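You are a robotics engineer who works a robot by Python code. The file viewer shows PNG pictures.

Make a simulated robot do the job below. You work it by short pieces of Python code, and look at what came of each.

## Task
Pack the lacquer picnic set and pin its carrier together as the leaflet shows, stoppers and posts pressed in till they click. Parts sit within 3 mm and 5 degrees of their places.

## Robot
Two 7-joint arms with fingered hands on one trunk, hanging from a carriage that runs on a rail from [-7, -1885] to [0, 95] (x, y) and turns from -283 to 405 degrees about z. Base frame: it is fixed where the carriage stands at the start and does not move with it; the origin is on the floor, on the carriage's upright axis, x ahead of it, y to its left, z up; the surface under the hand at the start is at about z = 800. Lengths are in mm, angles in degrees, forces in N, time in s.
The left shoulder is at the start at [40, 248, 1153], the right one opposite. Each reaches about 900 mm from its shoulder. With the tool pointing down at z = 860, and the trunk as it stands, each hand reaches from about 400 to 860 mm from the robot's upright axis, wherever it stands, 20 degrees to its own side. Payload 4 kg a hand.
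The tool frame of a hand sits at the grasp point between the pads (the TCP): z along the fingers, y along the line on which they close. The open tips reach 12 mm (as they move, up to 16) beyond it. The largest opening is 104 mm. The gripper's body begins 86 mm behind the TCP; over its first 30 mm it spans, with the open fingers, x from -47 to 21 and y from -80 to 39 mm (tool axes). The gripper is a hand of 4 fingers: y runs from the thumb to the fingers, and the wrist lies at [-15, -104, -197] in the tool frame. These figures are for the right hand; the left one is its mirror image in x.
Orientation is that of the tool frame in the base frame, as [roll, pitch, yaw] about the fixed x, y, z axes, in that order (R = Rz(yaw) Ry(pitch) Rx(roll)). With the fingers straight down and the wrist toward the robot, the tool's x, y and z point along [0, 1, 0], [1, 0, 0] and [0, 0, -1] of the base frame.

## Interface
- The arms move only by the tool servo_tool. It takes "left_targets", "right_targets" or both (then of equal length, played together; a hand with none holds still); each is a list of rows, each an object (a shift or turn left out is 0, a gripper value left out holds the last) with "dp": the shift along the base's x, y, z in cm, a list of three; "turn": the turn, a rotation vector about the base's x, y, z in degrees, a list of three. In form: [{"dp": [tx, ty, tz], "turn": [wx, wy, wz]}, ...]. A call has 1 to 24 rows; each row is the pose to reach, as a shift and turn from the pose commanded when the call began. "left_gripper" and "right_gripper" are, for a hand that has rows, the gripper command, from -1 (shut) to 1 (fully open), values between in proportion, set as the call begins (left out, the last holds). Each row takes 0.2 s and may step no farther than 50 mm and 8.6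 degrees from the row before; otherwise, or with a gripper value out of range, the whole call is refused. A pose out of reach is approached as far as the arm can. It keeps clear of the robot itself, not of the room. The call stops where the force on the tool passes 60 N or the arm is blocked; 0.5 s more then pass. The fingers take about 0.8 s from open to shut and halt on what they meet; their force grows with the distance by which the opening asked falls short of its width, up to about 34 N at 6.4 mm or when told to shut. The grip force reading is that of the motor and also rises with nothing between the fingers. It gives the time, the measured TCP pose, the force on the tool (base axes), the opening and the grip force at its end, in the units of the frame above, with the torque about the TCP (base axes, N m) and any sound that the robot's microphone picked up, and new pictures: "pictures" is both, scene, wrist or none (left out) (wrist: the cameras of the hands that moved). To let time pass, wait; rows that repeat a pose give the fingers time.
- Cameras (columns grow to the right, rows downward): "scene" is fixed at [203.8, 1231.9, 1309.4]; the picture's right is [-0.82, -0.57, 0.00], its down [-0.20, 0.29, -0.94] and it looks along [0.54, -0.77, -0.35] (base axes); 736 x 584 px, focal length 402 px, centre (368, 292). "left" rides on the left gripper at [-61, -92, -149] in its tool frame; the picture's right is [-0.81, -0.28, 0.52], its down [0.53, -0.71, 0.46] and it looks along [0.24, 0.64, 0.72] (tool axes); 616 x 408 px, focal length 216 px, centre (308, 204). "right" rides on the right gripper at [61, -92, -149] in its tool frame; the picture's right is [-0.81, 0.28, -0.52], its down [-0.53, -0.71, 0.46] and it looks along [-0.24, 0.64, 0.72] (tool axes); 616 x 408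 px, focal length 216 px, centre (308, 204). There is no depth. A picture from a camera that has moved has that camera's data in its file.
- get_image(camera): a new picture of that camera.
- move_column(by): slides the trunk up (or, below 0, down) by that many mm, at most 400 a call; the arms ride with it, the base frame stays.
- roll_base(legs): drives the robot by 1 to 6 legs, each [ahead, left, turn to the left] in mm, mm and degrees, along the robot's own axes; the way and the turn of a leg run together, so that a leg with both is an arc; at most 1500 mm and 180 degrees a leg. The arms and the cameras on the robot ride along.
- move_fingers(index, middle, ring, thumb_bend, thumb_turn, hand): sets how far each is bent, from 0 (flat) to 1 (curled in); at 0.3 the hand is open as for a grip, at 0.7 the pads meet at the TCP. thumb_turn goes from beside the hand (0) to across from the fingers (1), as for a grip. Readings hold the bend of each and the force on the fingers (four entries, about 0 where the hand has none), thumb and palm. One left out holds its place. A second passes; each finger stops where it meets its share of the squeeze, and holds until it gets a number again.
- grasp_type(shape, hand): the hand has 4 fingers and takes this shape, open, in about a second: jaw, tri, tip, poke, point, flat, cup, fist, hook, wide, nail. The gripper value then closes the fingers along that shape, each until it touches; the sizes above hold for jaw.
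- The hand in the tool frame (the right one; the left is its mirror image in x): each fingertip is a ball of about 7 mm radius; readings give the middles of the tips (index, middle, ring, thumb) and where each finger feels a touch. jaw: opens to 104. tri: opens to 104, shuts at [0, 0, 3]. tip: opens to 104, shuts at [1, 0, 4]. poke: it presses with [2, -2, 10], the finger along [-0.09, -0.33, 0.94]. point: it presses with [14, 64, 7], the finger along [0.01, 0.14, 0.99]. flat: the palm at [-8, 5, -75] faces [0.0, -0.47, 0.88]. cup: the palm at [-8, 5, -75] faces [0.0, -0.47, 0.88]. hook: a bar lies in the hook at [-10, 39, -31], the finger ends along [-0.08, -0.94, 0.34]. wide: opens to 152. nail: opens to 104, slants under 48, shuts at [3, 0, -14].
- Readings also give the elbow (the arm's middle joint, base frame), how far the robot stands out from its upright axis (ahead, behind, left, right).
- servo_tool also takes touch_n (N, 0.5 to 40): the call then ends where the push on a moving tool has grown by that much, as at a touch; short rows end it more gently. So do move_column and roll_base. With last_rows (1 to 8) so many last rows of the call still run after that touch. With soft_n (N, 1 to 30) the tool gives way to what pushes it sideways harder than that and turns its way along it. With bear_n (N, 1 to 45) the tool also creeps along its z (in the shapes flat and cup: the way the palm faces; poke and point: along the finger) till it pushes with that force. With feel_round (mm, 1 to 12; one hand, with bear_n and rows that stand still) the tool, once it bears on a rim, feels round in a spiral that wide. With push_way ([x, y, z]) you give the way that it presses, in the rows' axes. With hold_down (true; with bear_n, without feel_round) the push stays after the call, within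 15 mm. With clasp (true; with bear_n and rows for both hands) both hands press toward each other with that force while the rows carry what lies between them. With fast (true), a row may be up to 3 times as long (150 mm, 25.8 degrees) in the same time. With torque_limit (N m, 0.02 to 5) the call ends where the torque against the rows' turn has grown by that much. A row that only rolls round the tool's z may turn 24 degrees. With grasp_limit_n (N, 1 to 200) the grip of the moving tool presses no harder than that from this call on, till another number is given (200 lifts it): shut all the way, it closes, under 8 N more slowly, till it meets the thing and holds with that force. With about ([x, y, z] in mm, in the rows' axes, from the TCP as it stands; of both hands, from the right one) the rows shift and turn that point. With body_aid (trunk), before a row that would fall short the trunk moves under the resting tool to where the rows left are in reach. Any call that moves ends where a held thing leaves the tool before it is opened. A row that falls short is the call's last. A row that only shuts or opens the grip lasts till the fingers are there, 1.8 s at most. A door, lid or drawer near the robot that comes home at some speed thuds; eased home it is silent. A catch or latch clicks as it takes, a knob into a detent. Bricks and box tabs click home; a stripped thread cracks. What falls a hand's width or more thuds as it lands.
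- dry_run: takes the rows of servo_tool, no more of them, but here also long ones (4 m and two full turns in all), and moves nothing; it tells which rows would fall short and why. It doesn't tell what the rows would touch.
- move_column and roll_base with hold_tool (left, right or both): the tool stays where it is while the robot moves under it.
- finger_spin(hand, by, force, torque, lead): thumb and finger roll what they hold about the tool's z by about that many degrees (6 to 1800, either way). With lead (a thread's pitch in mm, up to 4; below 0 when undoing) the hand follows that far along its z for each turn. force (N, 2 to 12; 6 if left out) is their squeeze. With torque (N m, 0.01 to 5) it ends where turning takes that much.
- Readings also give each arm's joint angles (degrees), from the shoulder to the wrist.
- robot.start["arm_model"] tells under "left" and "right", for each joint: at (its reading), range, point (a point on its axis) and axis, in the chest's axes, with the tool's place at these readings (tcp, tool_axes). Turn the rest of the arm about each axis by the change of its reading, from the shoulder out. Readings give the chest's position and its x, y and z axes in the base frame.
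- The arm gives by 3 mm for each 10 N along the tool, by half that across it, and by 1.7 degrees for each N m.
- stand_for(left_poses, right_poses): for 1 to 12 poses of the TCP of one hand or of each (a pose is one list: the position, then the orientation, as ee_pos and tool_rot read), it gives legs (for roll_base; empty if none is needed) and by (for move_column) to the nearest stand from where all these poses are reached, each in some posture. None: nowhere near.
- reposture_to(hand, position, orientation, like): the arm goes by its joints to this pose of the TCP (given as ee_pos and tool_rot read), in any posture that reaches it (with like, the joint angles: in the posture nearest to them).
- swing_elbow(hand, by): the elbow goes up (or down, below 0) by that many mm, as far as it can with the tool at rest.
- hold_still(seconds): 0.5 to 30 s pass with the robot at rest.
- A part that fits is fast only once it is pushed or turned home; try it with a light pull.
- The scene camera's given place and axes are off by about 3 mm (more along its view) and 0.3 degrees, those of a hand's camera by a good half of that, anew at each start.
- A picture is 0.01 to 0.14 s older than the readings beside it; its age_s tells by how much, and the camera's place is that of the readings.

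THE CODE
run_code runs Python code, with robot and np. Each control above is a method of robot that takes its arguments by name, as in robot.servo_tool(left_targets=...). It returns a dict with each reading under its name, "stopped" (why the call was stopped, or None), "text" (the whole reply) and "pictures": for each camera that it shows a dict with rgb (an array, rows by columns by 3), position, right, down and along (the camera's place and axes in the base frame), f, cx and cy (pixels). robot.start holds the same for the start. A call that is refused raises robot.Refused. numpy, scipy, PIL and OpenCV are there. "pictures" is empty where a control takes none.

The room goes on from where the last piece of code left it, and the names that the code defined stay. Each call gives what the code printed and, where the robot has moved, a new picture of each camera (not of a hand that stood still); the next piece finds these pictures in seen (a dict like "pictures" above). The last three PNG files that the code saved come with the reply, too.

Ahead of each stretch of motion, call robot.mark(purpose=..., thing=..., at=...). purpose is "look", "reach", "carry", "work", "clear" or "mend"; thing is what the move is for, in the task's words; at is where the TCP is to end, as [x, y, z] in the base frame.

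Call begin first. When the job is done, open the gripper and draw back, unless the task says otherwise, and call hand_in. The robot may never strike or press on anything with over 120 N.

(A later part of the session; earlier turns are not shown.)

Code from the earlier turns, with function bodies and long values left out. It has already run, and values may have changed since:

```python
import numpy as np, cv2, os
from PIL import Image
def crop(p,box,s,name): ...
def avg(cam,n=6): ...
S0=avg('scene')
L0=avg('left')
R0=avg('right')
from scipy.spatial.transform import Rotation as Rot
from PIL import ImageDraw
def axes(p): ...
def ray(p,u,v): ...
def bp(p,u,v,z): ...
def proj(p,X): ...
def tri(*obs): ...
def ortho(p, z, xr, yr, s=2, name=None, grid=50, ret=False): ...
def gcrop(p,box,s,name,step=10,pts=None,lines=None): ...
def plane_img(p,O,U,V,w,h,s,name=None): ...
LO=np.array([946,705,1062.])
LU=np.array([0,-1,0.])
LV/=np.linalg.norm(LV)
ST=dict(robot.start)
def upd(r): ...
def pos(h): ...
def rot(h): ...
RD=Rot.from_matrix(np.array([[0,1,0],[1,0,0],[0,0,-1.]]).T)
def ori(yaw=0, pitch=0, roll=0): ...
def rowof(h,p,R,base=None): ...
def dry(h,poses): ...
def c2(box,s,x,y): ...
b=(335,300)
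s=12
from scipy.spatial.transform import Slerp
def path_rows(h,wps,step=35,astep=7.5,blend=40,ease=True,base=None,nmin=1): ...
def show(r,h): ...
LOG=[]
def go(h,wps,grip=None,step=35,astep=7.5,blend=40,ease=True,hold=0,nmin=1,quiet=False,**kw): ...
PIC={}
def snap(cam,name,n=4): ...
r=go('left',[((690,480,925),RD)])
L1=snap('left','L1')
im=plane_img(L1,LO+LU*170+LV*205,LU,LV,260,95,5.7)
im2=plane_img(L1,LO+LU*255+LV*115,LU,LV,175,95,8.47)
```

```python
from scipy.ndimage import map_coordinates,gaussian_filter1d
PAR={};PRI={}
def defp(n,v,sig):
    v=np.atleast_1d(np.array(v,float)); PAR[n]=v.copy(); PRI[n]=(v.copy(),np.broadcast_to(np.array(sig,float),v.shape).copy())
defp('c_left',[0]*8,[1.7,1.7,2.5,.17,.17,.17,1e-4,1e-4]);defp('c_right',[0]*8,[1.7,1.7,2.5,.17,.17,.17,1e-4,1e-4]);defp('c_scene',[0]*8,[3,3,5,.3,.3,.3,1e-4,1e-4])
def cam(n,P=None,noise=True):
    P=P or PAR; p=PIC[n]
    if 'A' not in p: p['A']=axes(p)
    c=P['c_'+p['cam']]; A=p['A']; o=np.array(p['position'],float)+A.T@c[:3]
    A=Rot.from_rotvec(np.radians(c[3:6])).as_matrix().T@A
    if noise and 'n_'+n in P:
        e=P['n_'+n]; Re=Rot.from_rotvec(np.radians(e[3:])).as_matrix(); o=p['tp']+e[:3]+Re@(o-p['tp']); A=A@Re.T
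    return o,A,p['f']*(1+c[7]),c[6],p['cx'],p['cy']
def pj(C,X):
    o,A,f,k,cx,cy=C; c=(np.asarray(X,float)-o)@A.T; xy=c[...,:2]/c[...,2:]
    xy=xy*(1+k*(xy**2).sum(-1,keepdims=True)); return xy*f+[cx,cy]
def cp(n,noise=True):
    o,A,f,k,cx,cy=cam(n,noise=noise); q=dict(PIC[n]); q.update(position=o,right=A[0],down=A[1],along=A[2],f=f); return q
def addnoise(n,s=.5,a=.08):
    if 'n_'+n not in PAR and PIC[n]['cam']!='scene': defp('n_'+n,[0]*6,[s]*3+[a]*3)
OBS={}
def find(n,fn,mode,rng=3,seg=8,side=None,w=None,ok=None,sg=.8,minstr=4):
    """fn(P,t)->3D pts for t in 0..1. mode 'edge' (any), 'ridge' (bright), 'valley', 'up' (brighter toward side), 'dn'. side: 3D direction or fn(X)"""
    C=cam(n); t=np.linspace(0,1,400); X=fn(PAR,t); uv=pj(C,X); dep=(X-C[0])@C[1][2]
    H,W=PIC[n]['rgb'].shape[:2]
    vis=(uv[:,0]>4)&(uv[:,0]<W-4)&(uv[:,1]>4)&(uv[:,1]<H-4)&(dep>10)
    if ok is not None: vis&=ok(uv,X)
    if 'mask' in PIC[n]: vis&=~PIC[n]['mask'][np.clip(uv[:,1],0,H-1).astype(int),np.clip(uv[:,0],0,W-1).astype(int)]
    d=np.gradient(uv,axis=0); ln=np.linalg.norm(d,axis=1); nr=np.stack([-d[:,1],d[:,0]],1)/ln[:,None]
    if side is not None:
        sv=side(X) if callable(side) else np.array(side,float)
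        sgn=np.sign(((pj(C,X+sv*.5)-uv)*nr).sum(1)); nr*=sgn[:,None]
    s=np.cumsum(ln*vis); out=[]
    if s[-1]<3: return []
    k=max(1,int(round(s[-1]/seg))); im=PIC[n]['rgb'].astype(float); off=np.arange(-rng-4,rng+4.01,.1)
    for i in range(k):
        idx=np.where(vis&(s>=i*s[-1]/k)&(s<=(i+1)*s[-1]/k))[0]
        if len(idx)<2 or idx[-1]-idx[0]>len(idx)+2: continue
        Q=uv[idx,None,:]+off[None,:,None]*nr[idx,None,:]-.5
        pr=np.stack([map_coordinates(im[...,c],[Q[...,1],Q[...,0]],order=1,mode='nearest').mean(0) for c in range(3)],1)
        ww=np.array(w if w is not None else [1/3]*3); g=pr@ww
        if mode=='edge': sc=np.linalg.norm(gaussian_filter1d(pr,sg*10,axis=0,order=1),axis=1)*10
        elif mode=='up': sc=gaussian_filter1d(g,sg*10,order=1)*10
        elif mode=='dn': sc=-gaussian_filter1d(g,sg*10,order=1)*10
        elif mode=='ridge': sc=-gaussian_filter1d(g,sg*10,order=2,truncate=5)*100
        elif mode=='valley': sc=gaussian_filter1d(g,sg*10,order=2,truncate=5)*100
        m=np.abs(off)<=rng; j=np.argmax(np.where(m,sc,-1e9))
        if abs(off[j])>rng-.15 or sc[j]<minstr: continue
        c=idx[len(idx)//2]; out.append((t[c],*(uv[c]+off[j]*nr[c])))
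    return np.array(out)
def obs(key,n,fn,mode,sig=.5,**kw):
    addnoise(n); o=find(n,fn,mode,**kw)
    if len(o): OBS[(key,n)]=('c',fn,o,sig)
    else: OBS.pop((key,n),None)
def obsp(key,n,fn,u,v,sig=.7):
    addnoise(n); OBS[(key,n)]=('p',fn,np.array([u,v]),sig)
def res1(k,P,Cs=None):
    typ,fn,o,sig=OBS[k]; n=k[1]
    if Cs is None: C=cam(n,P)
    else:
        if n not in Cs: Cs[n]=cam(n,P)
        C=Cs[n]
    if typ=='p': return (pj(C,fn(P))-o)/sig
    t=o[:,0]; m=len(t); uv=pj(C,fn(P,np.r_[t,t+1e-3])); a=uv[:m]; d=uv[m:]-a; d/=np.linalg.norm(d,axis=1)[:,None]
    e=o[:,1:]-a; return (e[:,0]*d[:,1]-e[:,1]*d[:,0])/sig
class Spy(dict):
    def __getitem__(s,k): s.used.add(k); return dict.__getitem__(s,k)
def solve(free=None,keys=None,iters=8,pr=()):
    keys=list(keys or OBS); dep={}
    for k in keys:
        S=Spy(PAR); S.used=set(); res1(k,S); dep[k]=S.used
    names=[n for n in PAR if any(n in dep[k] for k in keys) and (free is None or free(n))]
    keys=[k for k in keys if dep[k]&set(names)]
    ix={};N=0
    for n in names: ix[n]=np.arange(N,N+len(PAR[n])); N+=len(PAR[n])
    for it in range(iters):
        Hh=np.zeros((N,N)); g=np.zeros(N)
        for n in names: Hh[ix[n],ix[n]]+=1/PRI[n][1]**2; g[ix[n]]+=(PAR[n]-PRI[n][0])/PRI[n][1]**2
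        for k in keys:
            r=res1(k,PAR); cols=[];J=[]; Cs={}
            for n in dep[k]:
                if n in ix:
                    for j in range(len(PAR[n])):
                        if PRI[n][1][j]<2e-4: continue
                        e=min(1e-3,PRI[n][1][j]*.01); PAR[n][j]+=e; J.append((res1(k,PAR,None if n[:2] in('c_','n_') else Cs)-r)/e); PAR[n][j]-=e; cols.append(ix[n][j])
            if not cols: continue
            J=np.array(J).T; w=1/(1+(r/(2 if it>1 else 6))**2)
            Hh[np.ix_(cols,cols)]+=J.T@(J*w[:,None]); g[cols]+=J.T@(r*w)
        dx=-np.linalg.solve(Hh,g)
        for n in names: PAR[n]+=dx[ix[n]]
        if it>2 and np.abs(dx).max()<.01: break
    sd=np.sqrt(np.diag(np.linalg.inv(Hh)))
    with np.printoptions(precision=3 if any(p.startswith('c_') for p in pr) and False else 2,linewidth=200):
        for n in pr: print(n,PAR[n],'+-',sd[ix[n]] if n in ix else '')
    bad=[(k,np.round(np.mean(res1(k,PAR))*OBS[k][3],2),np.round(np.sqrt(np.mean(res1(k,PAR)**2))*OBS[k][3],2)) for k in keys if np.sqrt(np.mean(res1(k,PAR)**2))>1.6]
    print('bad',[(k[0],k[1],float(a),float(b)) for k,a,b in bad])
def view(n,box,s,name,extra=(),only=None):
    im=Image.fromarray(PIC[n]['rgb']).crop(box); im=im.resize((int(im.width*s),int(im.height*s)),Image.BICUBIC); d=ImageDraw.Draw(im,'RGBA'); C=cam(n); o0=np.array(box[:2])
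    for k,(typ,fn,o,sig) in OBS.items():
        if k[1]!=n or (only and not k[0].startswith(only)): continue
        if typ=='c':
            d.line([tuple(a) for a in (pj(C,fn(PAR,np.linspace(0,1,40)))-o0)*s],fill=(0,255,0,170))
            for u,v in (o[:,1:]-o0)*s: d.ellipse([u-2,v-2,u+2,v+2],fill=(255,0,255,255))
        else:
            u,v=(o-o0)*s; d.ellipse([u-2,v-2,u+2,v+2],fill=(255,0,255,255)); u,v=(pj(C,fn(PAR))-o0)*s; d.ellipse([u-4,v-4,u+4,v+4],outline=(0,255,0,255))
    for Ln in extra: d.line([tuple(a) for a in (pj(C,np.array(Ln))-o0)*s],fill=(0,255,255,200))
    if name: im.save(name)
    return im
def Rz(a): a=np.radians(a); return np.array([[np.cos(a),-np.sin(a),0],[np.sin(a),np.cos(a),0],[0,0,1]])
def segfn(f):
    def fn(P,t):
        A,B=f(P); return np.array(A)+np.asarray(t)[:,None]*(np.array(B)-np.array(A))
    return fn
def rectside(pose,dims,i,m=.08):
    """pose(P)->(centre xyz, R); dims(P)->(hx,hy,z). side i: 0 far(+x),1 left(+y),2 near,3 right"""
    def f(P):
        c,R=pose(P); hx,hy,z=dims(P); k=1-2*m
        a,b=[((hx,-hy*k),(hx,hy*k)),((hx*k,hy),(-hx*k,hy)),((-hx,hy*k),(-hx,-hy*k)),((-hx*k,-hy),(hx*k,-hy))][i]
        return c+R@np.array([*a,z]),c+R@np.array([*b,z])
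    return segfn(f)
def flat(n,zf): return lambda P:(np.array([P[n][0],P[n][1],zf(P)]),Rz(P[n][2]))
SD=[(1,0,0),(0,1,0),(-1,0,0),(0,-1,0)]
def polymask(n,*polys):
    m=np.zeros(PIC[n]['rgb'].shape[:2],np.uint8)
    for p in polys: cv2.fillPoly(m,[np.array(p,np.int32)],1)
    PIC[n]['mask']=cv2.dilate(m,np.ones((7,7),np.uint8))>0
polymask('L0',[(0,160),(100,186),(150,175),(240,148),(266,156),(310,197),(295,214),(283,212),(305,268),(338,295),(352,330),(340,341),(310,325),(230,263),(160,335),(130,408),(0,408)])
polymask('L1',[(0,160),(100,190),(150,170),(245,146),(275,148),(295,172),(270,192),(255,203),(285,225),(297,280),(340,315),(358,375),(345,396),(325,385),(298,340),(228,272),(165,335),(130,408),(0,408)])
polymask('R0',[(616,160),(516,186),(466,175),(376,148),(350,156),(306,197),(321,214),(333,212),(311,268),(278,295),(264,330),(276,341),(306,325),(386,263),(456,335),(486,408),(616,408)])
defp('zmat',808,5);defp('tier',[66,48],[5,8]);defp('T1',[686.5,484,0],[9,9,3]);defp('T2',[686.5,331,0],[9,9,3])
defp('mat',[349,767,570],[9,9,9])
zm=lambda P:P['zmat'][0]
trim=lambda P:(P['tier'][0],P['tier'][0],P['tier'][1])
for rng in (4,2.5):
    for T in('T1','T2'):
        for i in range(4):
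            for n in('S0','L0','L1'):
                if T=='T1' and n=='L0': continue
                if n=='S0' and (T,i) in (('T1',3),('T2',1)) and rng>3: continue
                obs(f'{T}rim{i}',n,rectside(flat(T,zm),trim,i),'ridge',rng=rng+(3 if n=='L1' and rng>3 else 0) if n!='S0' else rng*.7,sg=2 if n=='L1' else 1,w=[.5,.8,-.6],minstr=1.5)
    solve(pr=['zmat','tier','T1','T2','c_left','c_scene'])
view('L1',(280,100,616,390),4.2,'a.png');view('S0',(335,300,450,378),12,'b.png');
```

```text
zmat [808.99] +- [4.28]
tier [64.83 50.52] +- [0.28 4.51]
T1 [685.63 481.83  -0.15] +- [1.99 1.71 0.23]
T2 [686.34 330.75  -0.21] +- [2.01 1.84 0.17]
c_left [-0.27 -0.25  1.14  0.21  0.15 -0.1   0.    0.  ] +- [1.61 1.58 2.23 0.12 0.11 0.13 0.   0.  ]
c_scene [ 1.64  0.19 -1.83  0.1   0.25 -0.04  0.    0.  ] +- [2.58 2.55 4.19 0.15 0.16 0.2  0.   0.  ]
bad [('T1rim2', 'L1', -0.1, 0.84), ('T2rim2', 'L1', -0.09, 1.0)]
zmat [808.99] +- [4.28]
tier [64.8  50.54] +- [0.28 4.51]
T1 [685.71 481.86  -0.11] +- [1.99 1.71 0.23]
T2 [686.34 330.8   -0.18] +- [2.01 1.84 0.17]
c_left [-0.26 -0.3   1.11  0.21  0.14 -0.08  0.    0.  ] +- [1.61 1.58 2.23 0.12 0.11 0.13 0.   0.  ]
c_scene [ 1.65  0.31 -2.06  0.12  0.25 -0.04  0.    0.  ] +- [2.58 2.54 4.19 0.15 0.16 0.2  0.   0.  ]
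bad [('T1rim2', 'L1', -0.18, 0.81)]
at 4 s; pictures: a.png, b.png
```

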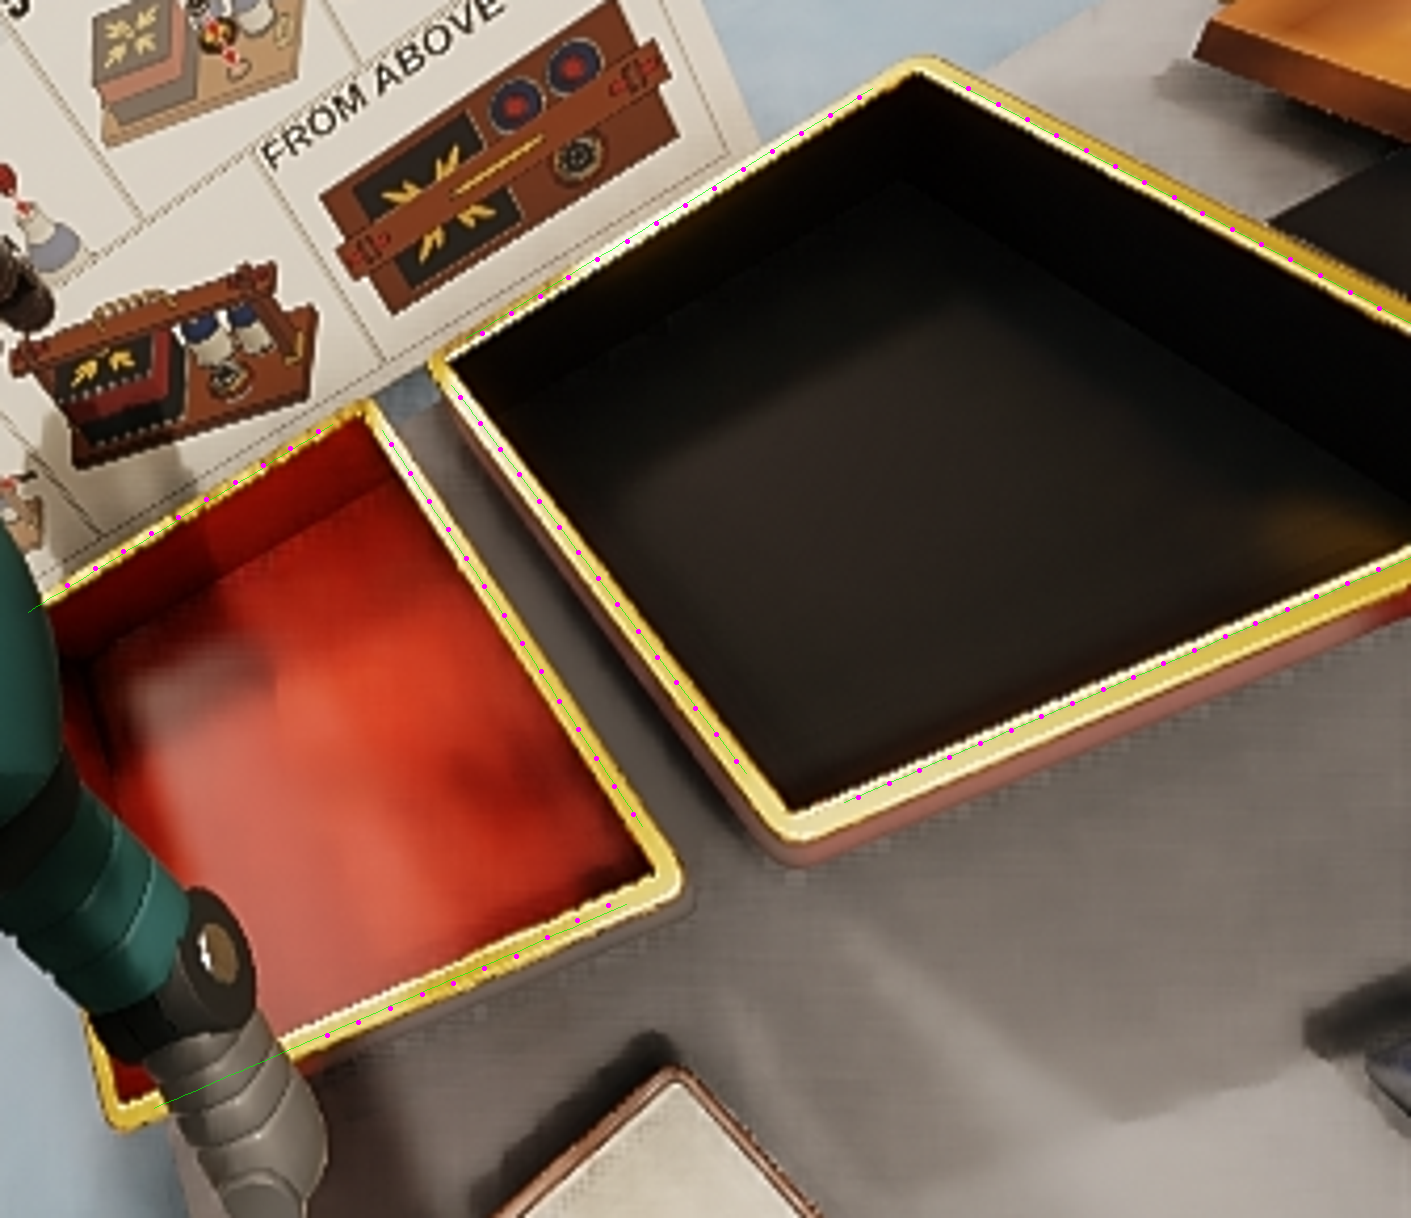

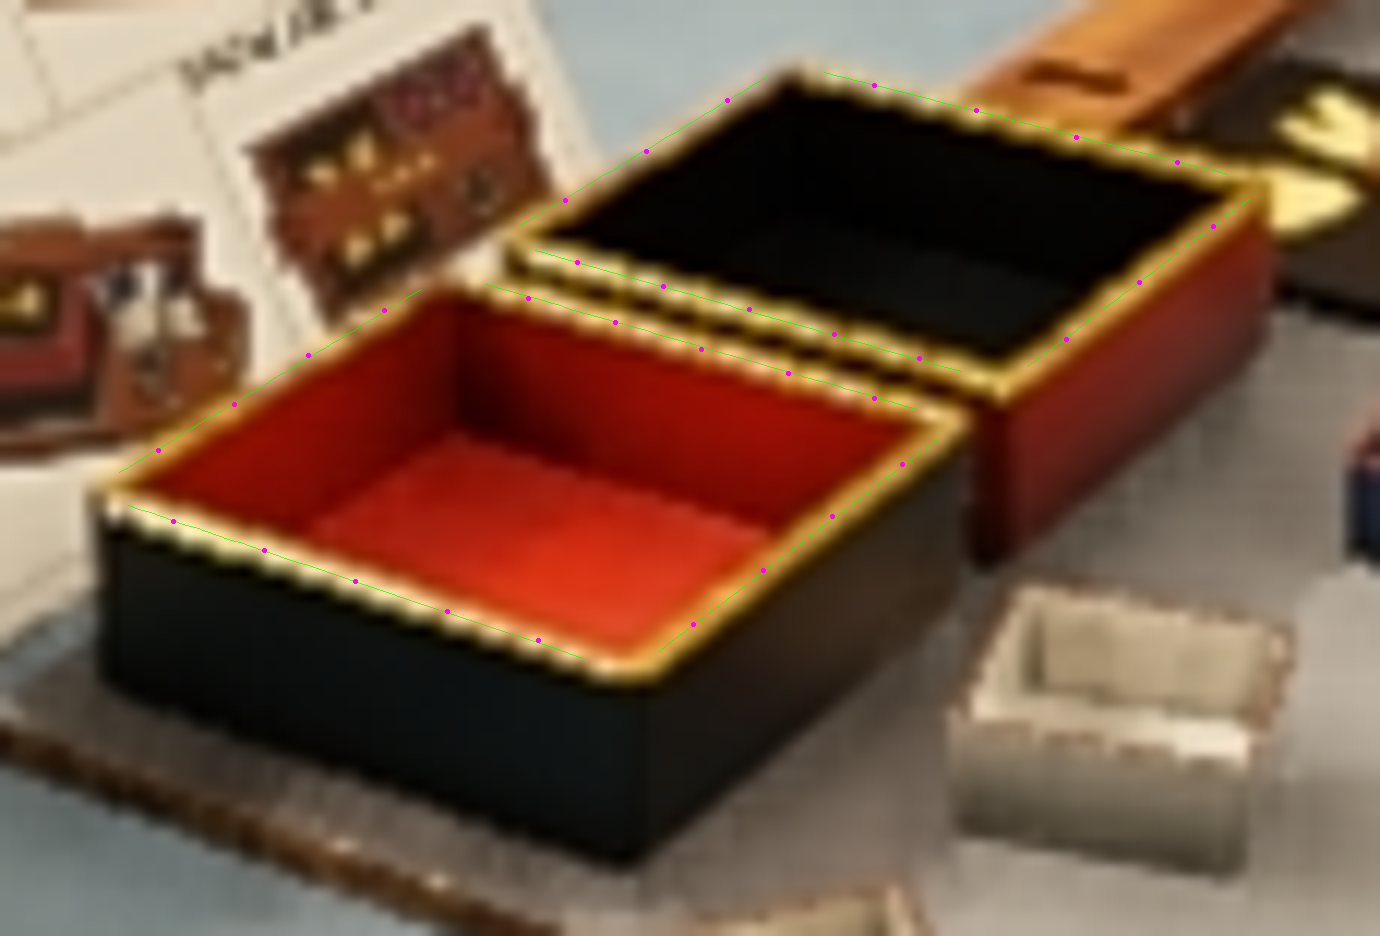

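```python
ortho(cp('L0'),826,(360,560),(-110,270),3.9,'a.png',grid=20)
gcrop(L0,(355,120,616,330),5.6,'b.png')
ortho(cp('R0'),826,(420,780),(-180,260),3.3,'c.png',grid=20)
```

```text
at 4 s; pictures: a.png, b.png, c.png
```

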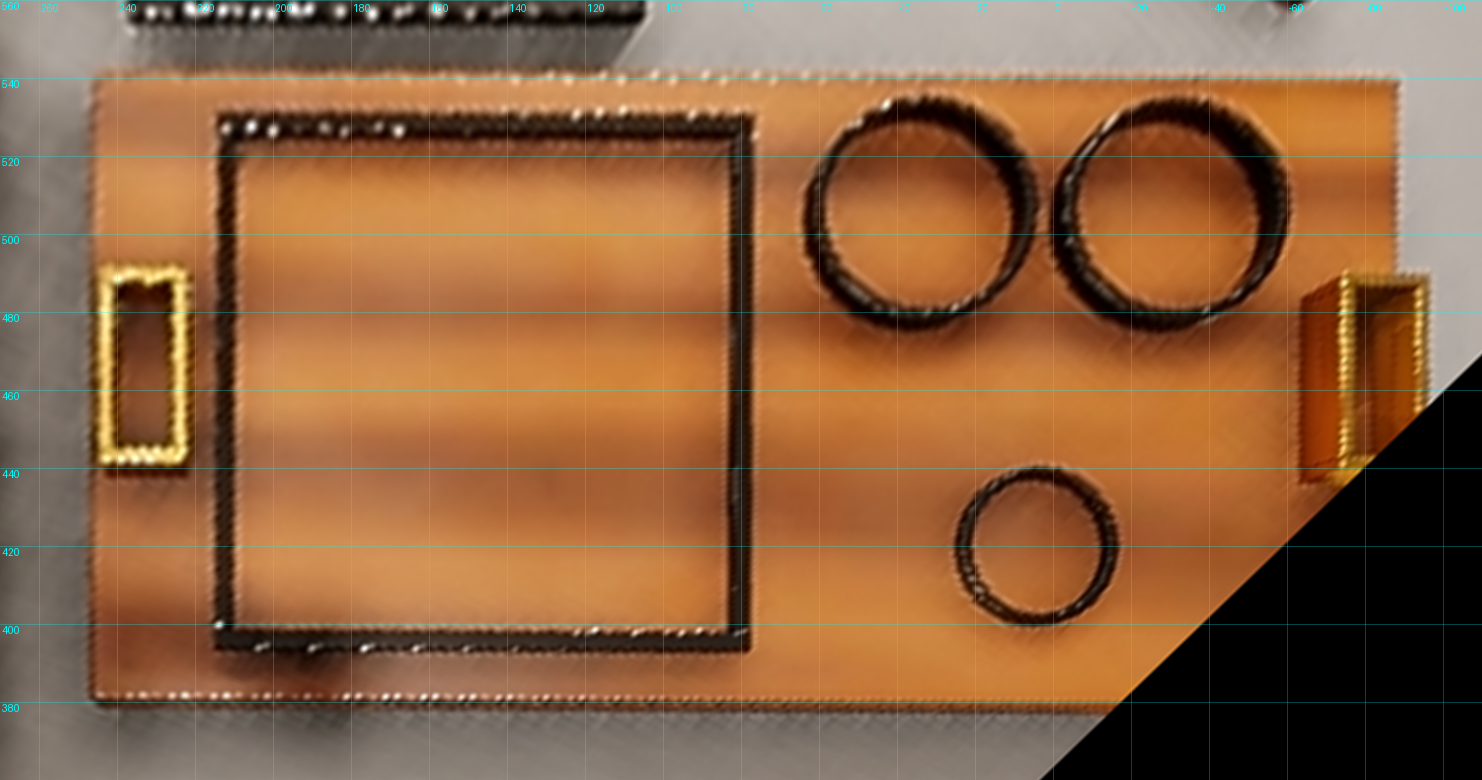

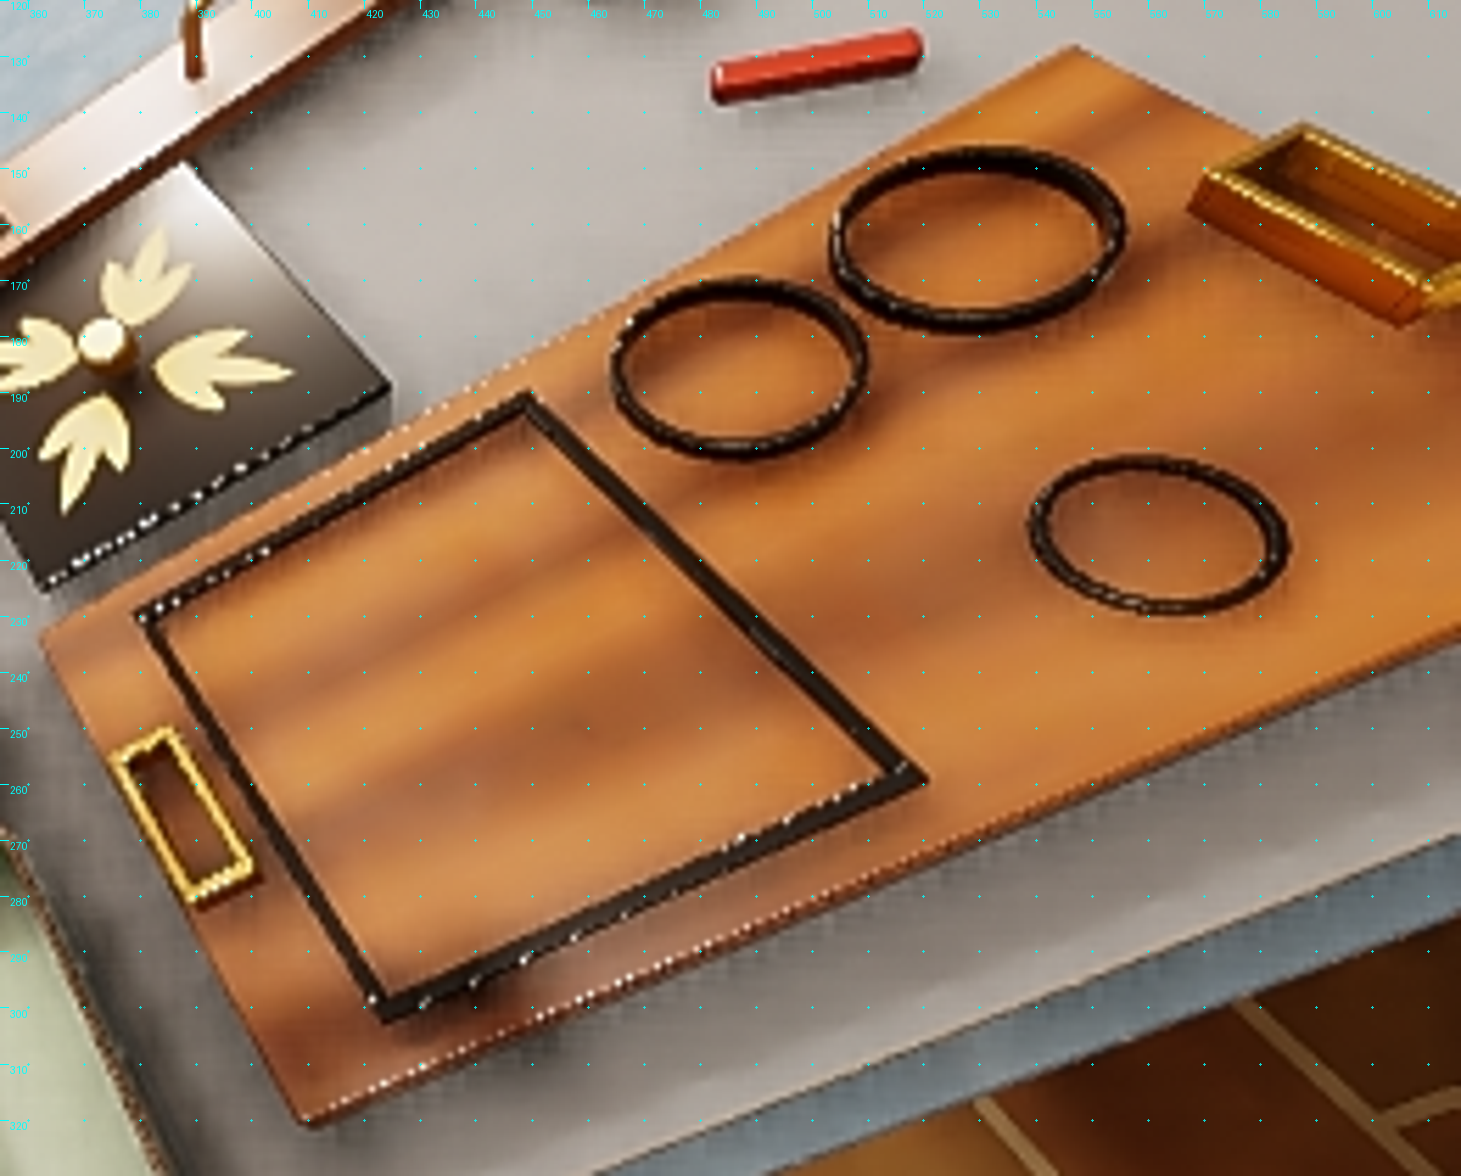

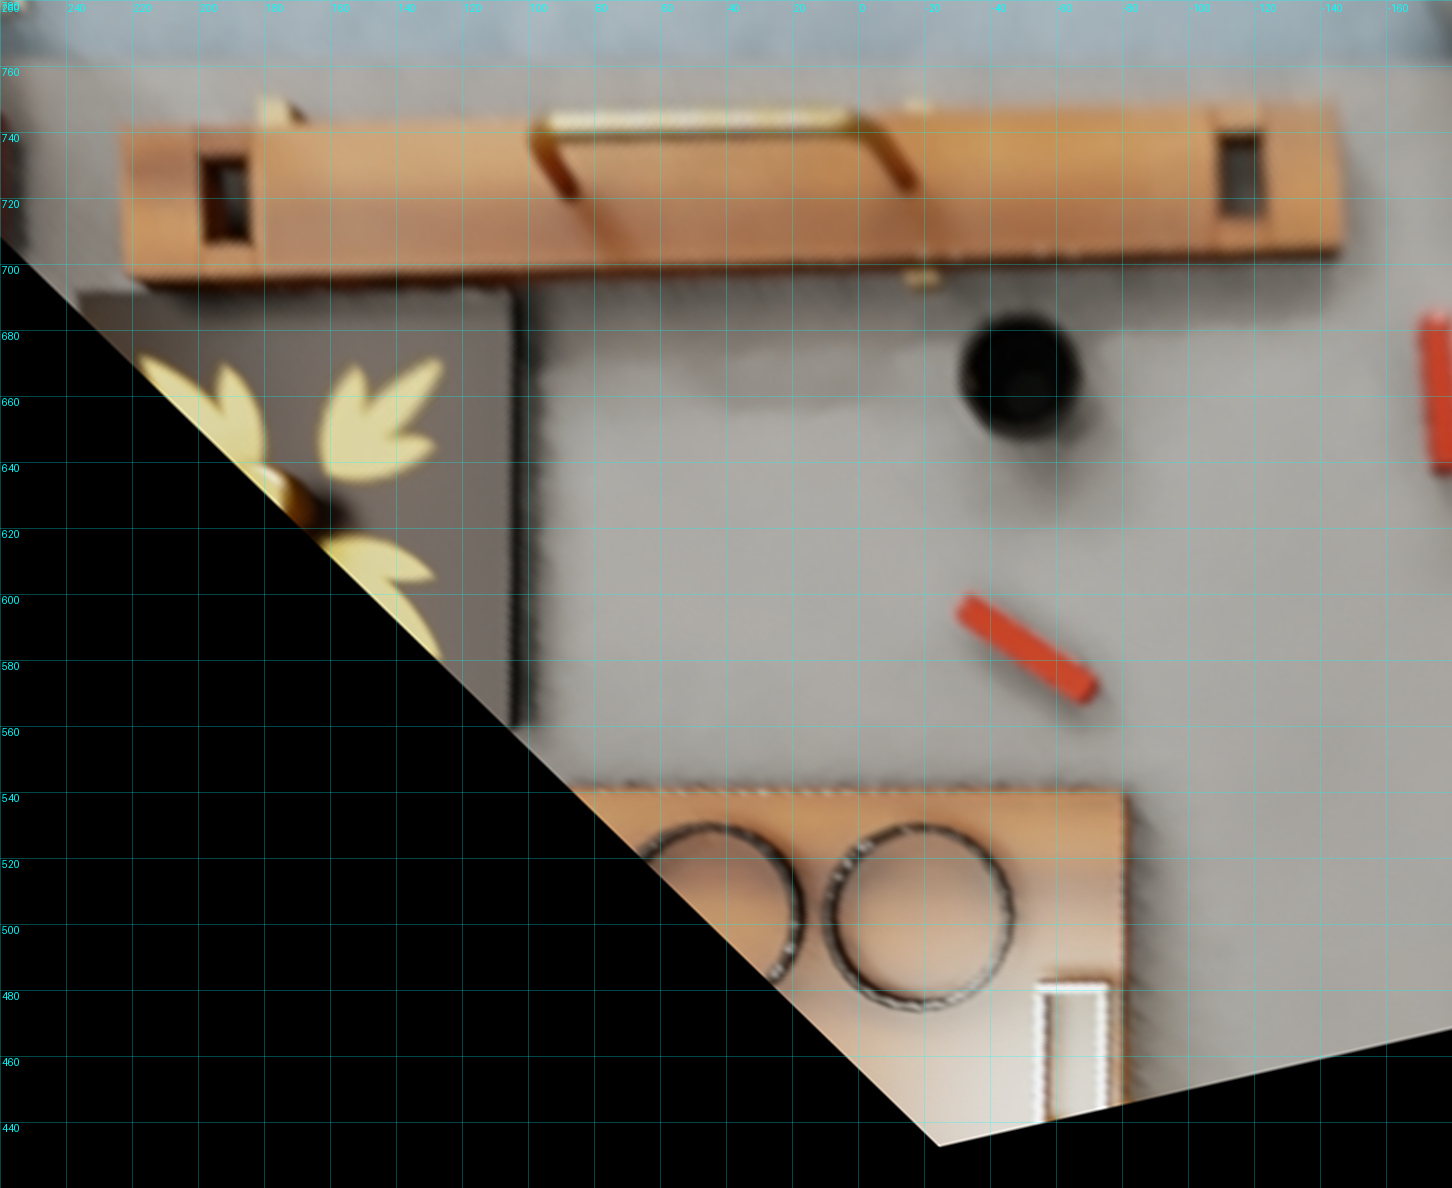

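```python
defp('B',[460.5,82,0,829],[5,5,2,5]);defp('bdim',[80,164],[3,4]);defp('frame',[64,65.5,2],[4,3,.7]);defp('ring',[42,-44.5,-104.5,26.5,4],[4,4,4,2,1.5]);defp('cring',[-41,-75,18.5,1.5],[4,4,2,.7]);defp('sock',[149,23.5,9.5,12],[4,2,2,4])
bpose=lambda P:(np.array([P['B'][0],P['B'][1],P['B'][3]]),Rz(P['B'][2]))
def sub(pose,off): 
    def f(P):
        c,R=pose(P); return c+R@np.array(off(P),float),R
    return f
def circ(pose,rad,a0=0,a1=360):
    def fn(P,t):
        c,R=pose(P); a=np.radians(a0+(a1-a0)*np.asarray(t)); r=rad(P)
        return c+np.stack([r*np.cos(a),r*np.sin(a),0*a],1)@R.T
    return fn
fpose=sub(bpose,lambda P:(0,P['frame'][0],0))
def board_obs(n,rng=3,sides=(0,1,2,3),frame=True,rings=(0,1,2),socks=(1,-1),sg=1.,**kw):
    for i in sides: obs(f'Bside{i}',n,rectside(bpose,lambda P:(*P['bdim'],0),i,.04),'dn',side=SD[i],w=[1,0,-1],rng=rng,seg=12,**kw)
    if frame:
        for i in range(4): obs(f'Bframe{i}',n,rectside(fpose,lambda P:(P['frame'][1],P['frame'][1],P['frame'][2]),i),'valley',w=[1,0,-.6],rng=rng,sg=1.3*sg,seg=12,minstr=2,**kw)
    for j in rings:
        if j<2: obs(f'Bring{j}',n,circ(sub(bpose,lambda P,j=j:(P['ring'][0],P['ring'][1+j],P['ring'][4])),lambda P:P['ring'][3]),'valley',w=[1,0,-.6],rng=rng,sg=1.3*sg,minstr=2,**kw)
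        else: obs('Bcring',n,circ(sub(bpose,lambda P:(P['cring'][0],P['cring'][1],P['cring'][3])),lambda P:P['cring'][2]),'valley',w=[1,0,-.6],rng=rng,sg=1.1*sg,minstr=2,**kw)
    for s_ in socks:
        for i in range(4): obs(f'Bsock{s_}_{i}',n,rectside(sub(bpose,lambda P,s_=s_:(0,s_*P['sock'][0],0)),lambda P:P['sock'][1:],i,.15),'ridge',w=[0,1,0],rng=min(rng,3),sg=sg,**kw)
defp('mat',[349,767,570],[9,9,9])
def mat_obs(n,rng):
    obs('matnear',n,segfn(lambda P:((P['mat'][0],-100,zm(P)),(P['mat'][0],500,zm(P)))),'dn',side=(-1,0,0),w=[1,0,0],rng=rng,seg=15)
for rng in(4,2):
    board_obs('L0',rng,sides=(0,1,3)); board_obs('R0',rng,sides=(0,3),frame=False,rings=(0,1),socks=(-1,)); board_obs('S0',rng*.6,sides=(0,3),socks=(),sg=.7)
    mat_obs('L0',rng); mat_obs('S0',rng*.7)
    solve(pr=['zmat','tier','T1','B','bdim','frame','ring','cring','sock','mat','c_left','c_right','c_scene'])
view('L0',(355,120,616,330),5.6,'a.png');view('S0',(460,280,580,360),12,'b.png');view('R0',(0,240,160,408),7,'c.png');
```

```text
zmat [810.17] +- [2.96]
tier [64.62 49.9 ] +- [0.23 2.61]
T1 [685.72 482.56   0.07] +- [1.46 1.42 0.21]
B [460.43  81.84  -0.01 831.62] +- [1.43 1.33 0.11 1.94]
bdim [ 79.46 164.86] +- [0.45 0.62]
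frame [65.88 64.48  2.6 ] +- [0.39 0.26 0.56]
ring [  41.54  -42.12 -104.07   26.02    4.93] +- [0.38 0.38 0.46 0.13 0.5 ]
cring [-40.36 -73.49  18.32   1.58] +- [0.42 0.55 0.17 0.61]
sock [149.52  22.16   8.86  19.26] +- [0.57 0.41 0.14 1.05]
mat [350.64 767.   570.  ] +- [1.46 9.   9.  ]
c_left [-0.54 -0.39  1.52  0.15 -0.   -0.24  0.    0.  ] +- [1.31 1.34 1.59 0.11 0.09 0.09 0.   0.  ]
c_right [-0.16  0.58  0.34 -0.05 -0.04 -0.02  0.    0.  ] +- [1.48 1.35 1.78 0.15 0.15 0.14 0.   0.  ]
c_scene [ 1.72  0.31 -1.5   0.12  0.21 -0.09  0.    0.  ] +- [2.17 2.39 3.15 0.13 0.11 0.14 0.   0.  ]
bad [('T1rim2', 'L1', -0.2, 0.82), ('Bsock1_0', 'L0', 1.06, 1.06)]
zmat [810.29] +- [2.95]
tier [64.59 49.38] +- [0.23 2.6 ]
T1 [685.77 482.74   0.06] +- [1.46 1.42 0.21]
B [460.49  82.13  -0.06 830.99] +- [1.43 1.33 0.1  1.95]
bdim [ 79.43 164.99] +- [0.45 0.62]
frame [65.84 64.53  2.5 ] +- [0.38 0.27 0.56]
ring [  41.54  -42.06 -104.04   26.09    5.08] +- [0.38 0.37 0.46 0.13 0.5 ]
cring [-40.35 -73.55  18.32   1.68] +- [0.42 0.55 0.17 0.61]
sock [149.43  21.79   9.03  17.17] +- [0.56 0.41 0.14 0.59]
mat [350.65 767.   570.  ] +- [1.46 9.   9.  ]
c_left [-0.46 -0.22  1.92  0.13 -0.01 -0.23  0.    0.  ] +- [1.31 1.33 1.58 0.11 0.09 0.09 0.   0.  ]
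c_right [ 0.06  0.43 -0.11 -0.05 -0.04 -0.02  0.    0.  ] +- [1.47 1.34 1.78 0.15 0.15 0.14 0.   0.  ]
c_scene [ 1.89  0.33 -1.1   0.1   0.2  -0.08  0.    0.  ] +- [2.17 2.4  3.15 0.13 0.11 0.14 0.   0.  ]
bad [('T1rim2', 'L1', -0.22, 0.82), ('Bsock-1_0', 'L0', -1.58, 1.58), ('Bsock-1_3', 'L0', -2.57, 2.57)]
at 4 s; pictures: a.png, b.png, c.png
```

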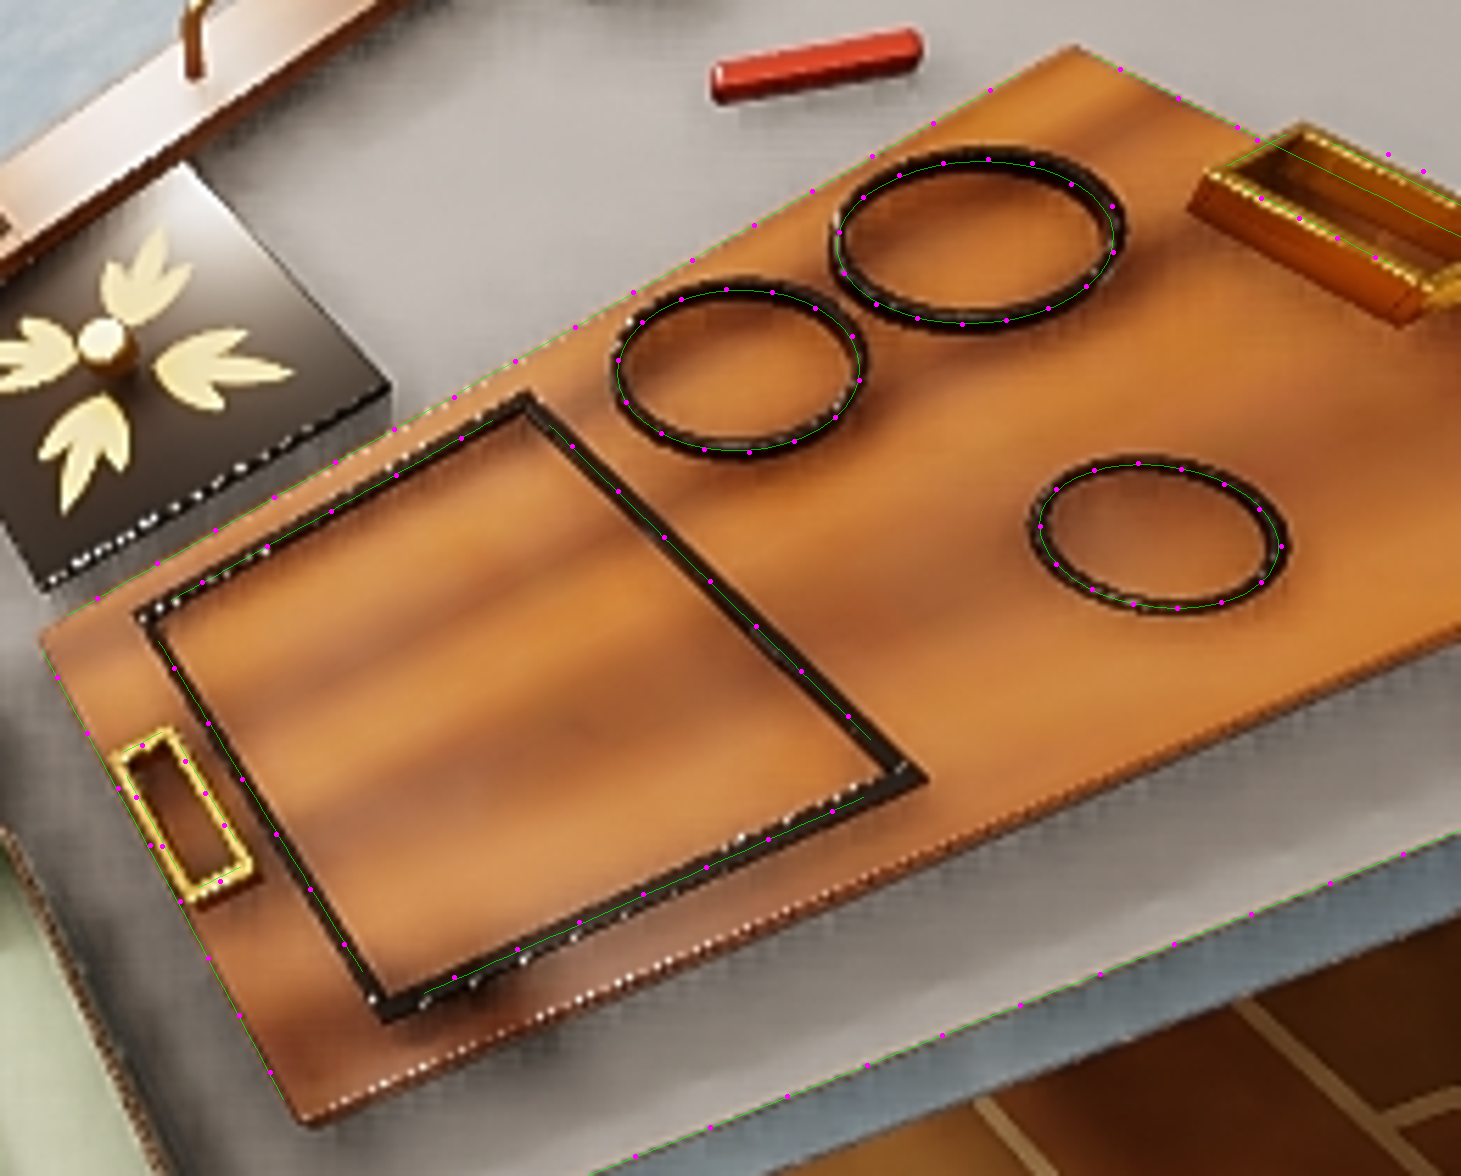

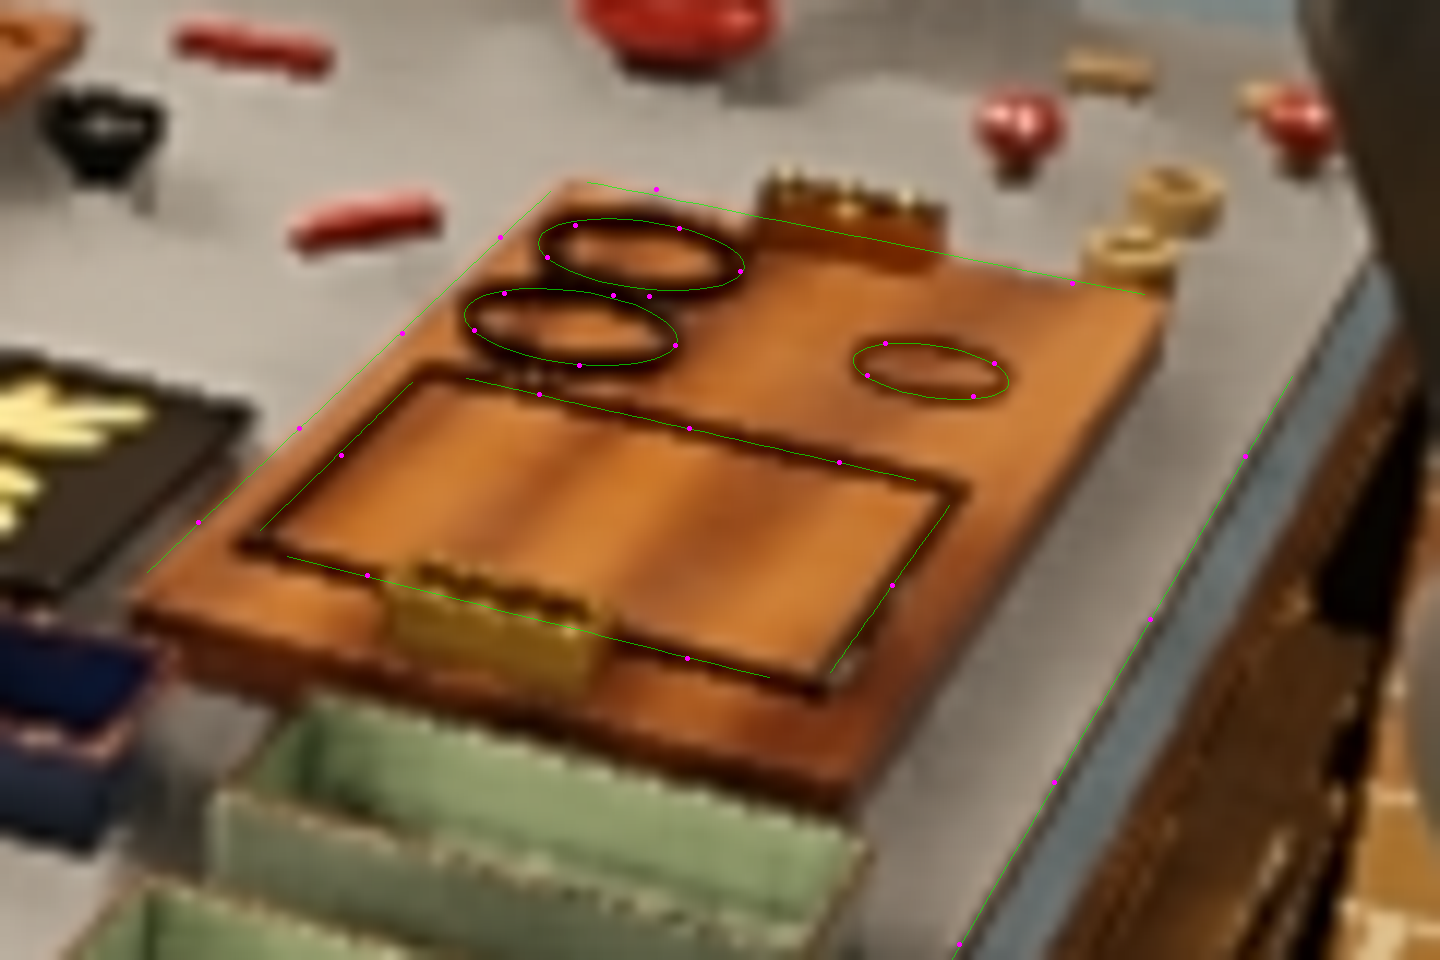

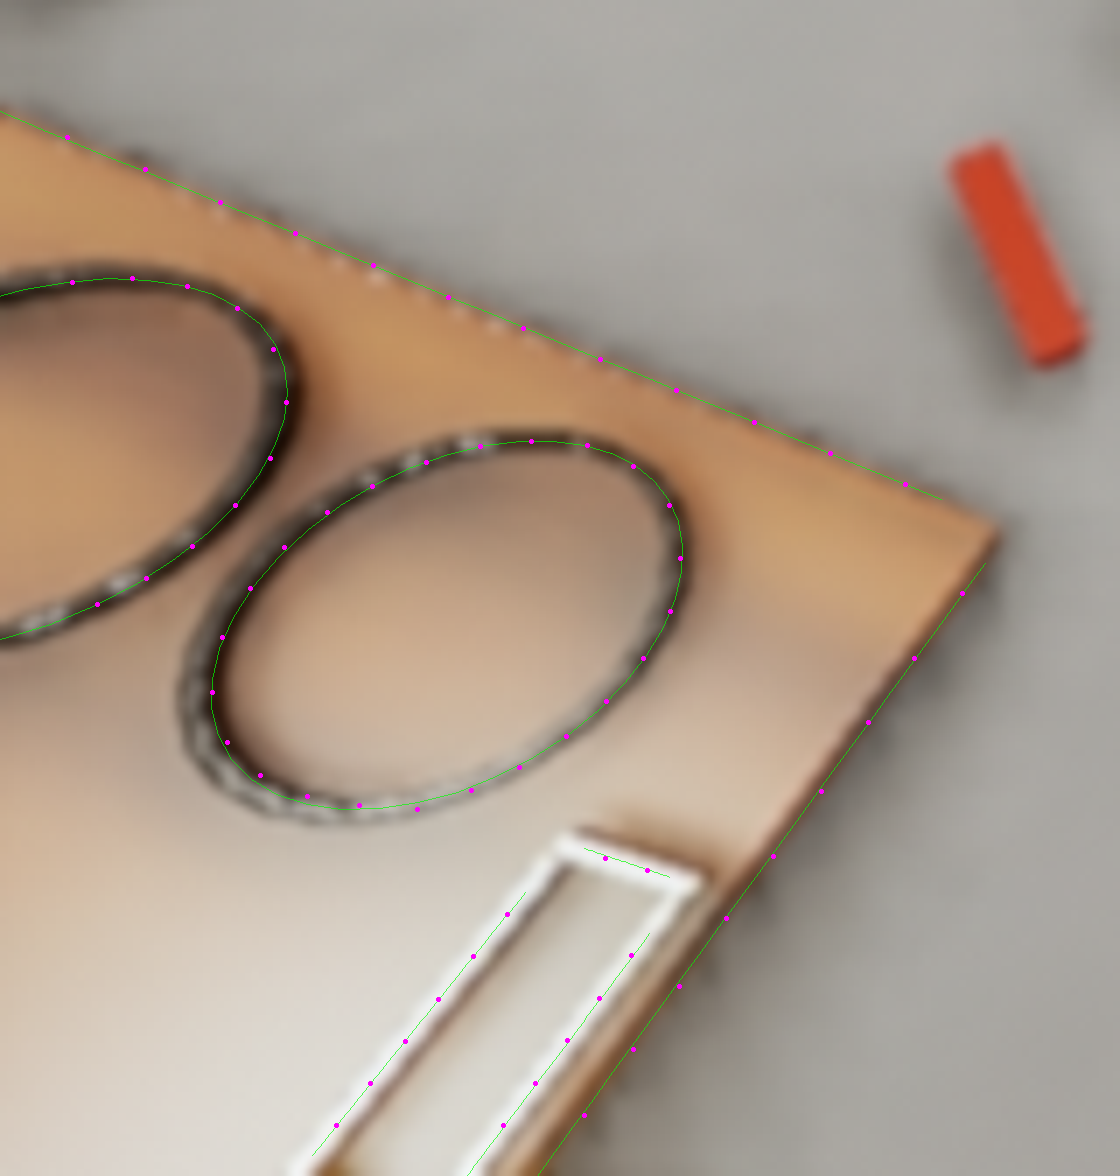

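```python
for k in [('Bsock-1_0','L0'),('Bsock-1_3','L0'),('Bsock-1_2','L0')]: OBS.pop(k,None)
S1=snap('scene','S1')
def t2w(h,X): return pos(h)+rot(h).apply(X)
lines=[t2w('left',[[0,y,-90],[0,y,10]]) for y in(-67,0,67)]+[t2w('left',[[0,-90,z],[0,90,z]]) for z in (-60,-40,-20,0)]
gcrop(cp('S1'),(330,215,450,335),10,'a.png',pts=t2w('left',ST['left_fingertips']),lines=lines);
```

```text
at 4 s; pictures: a.png
```

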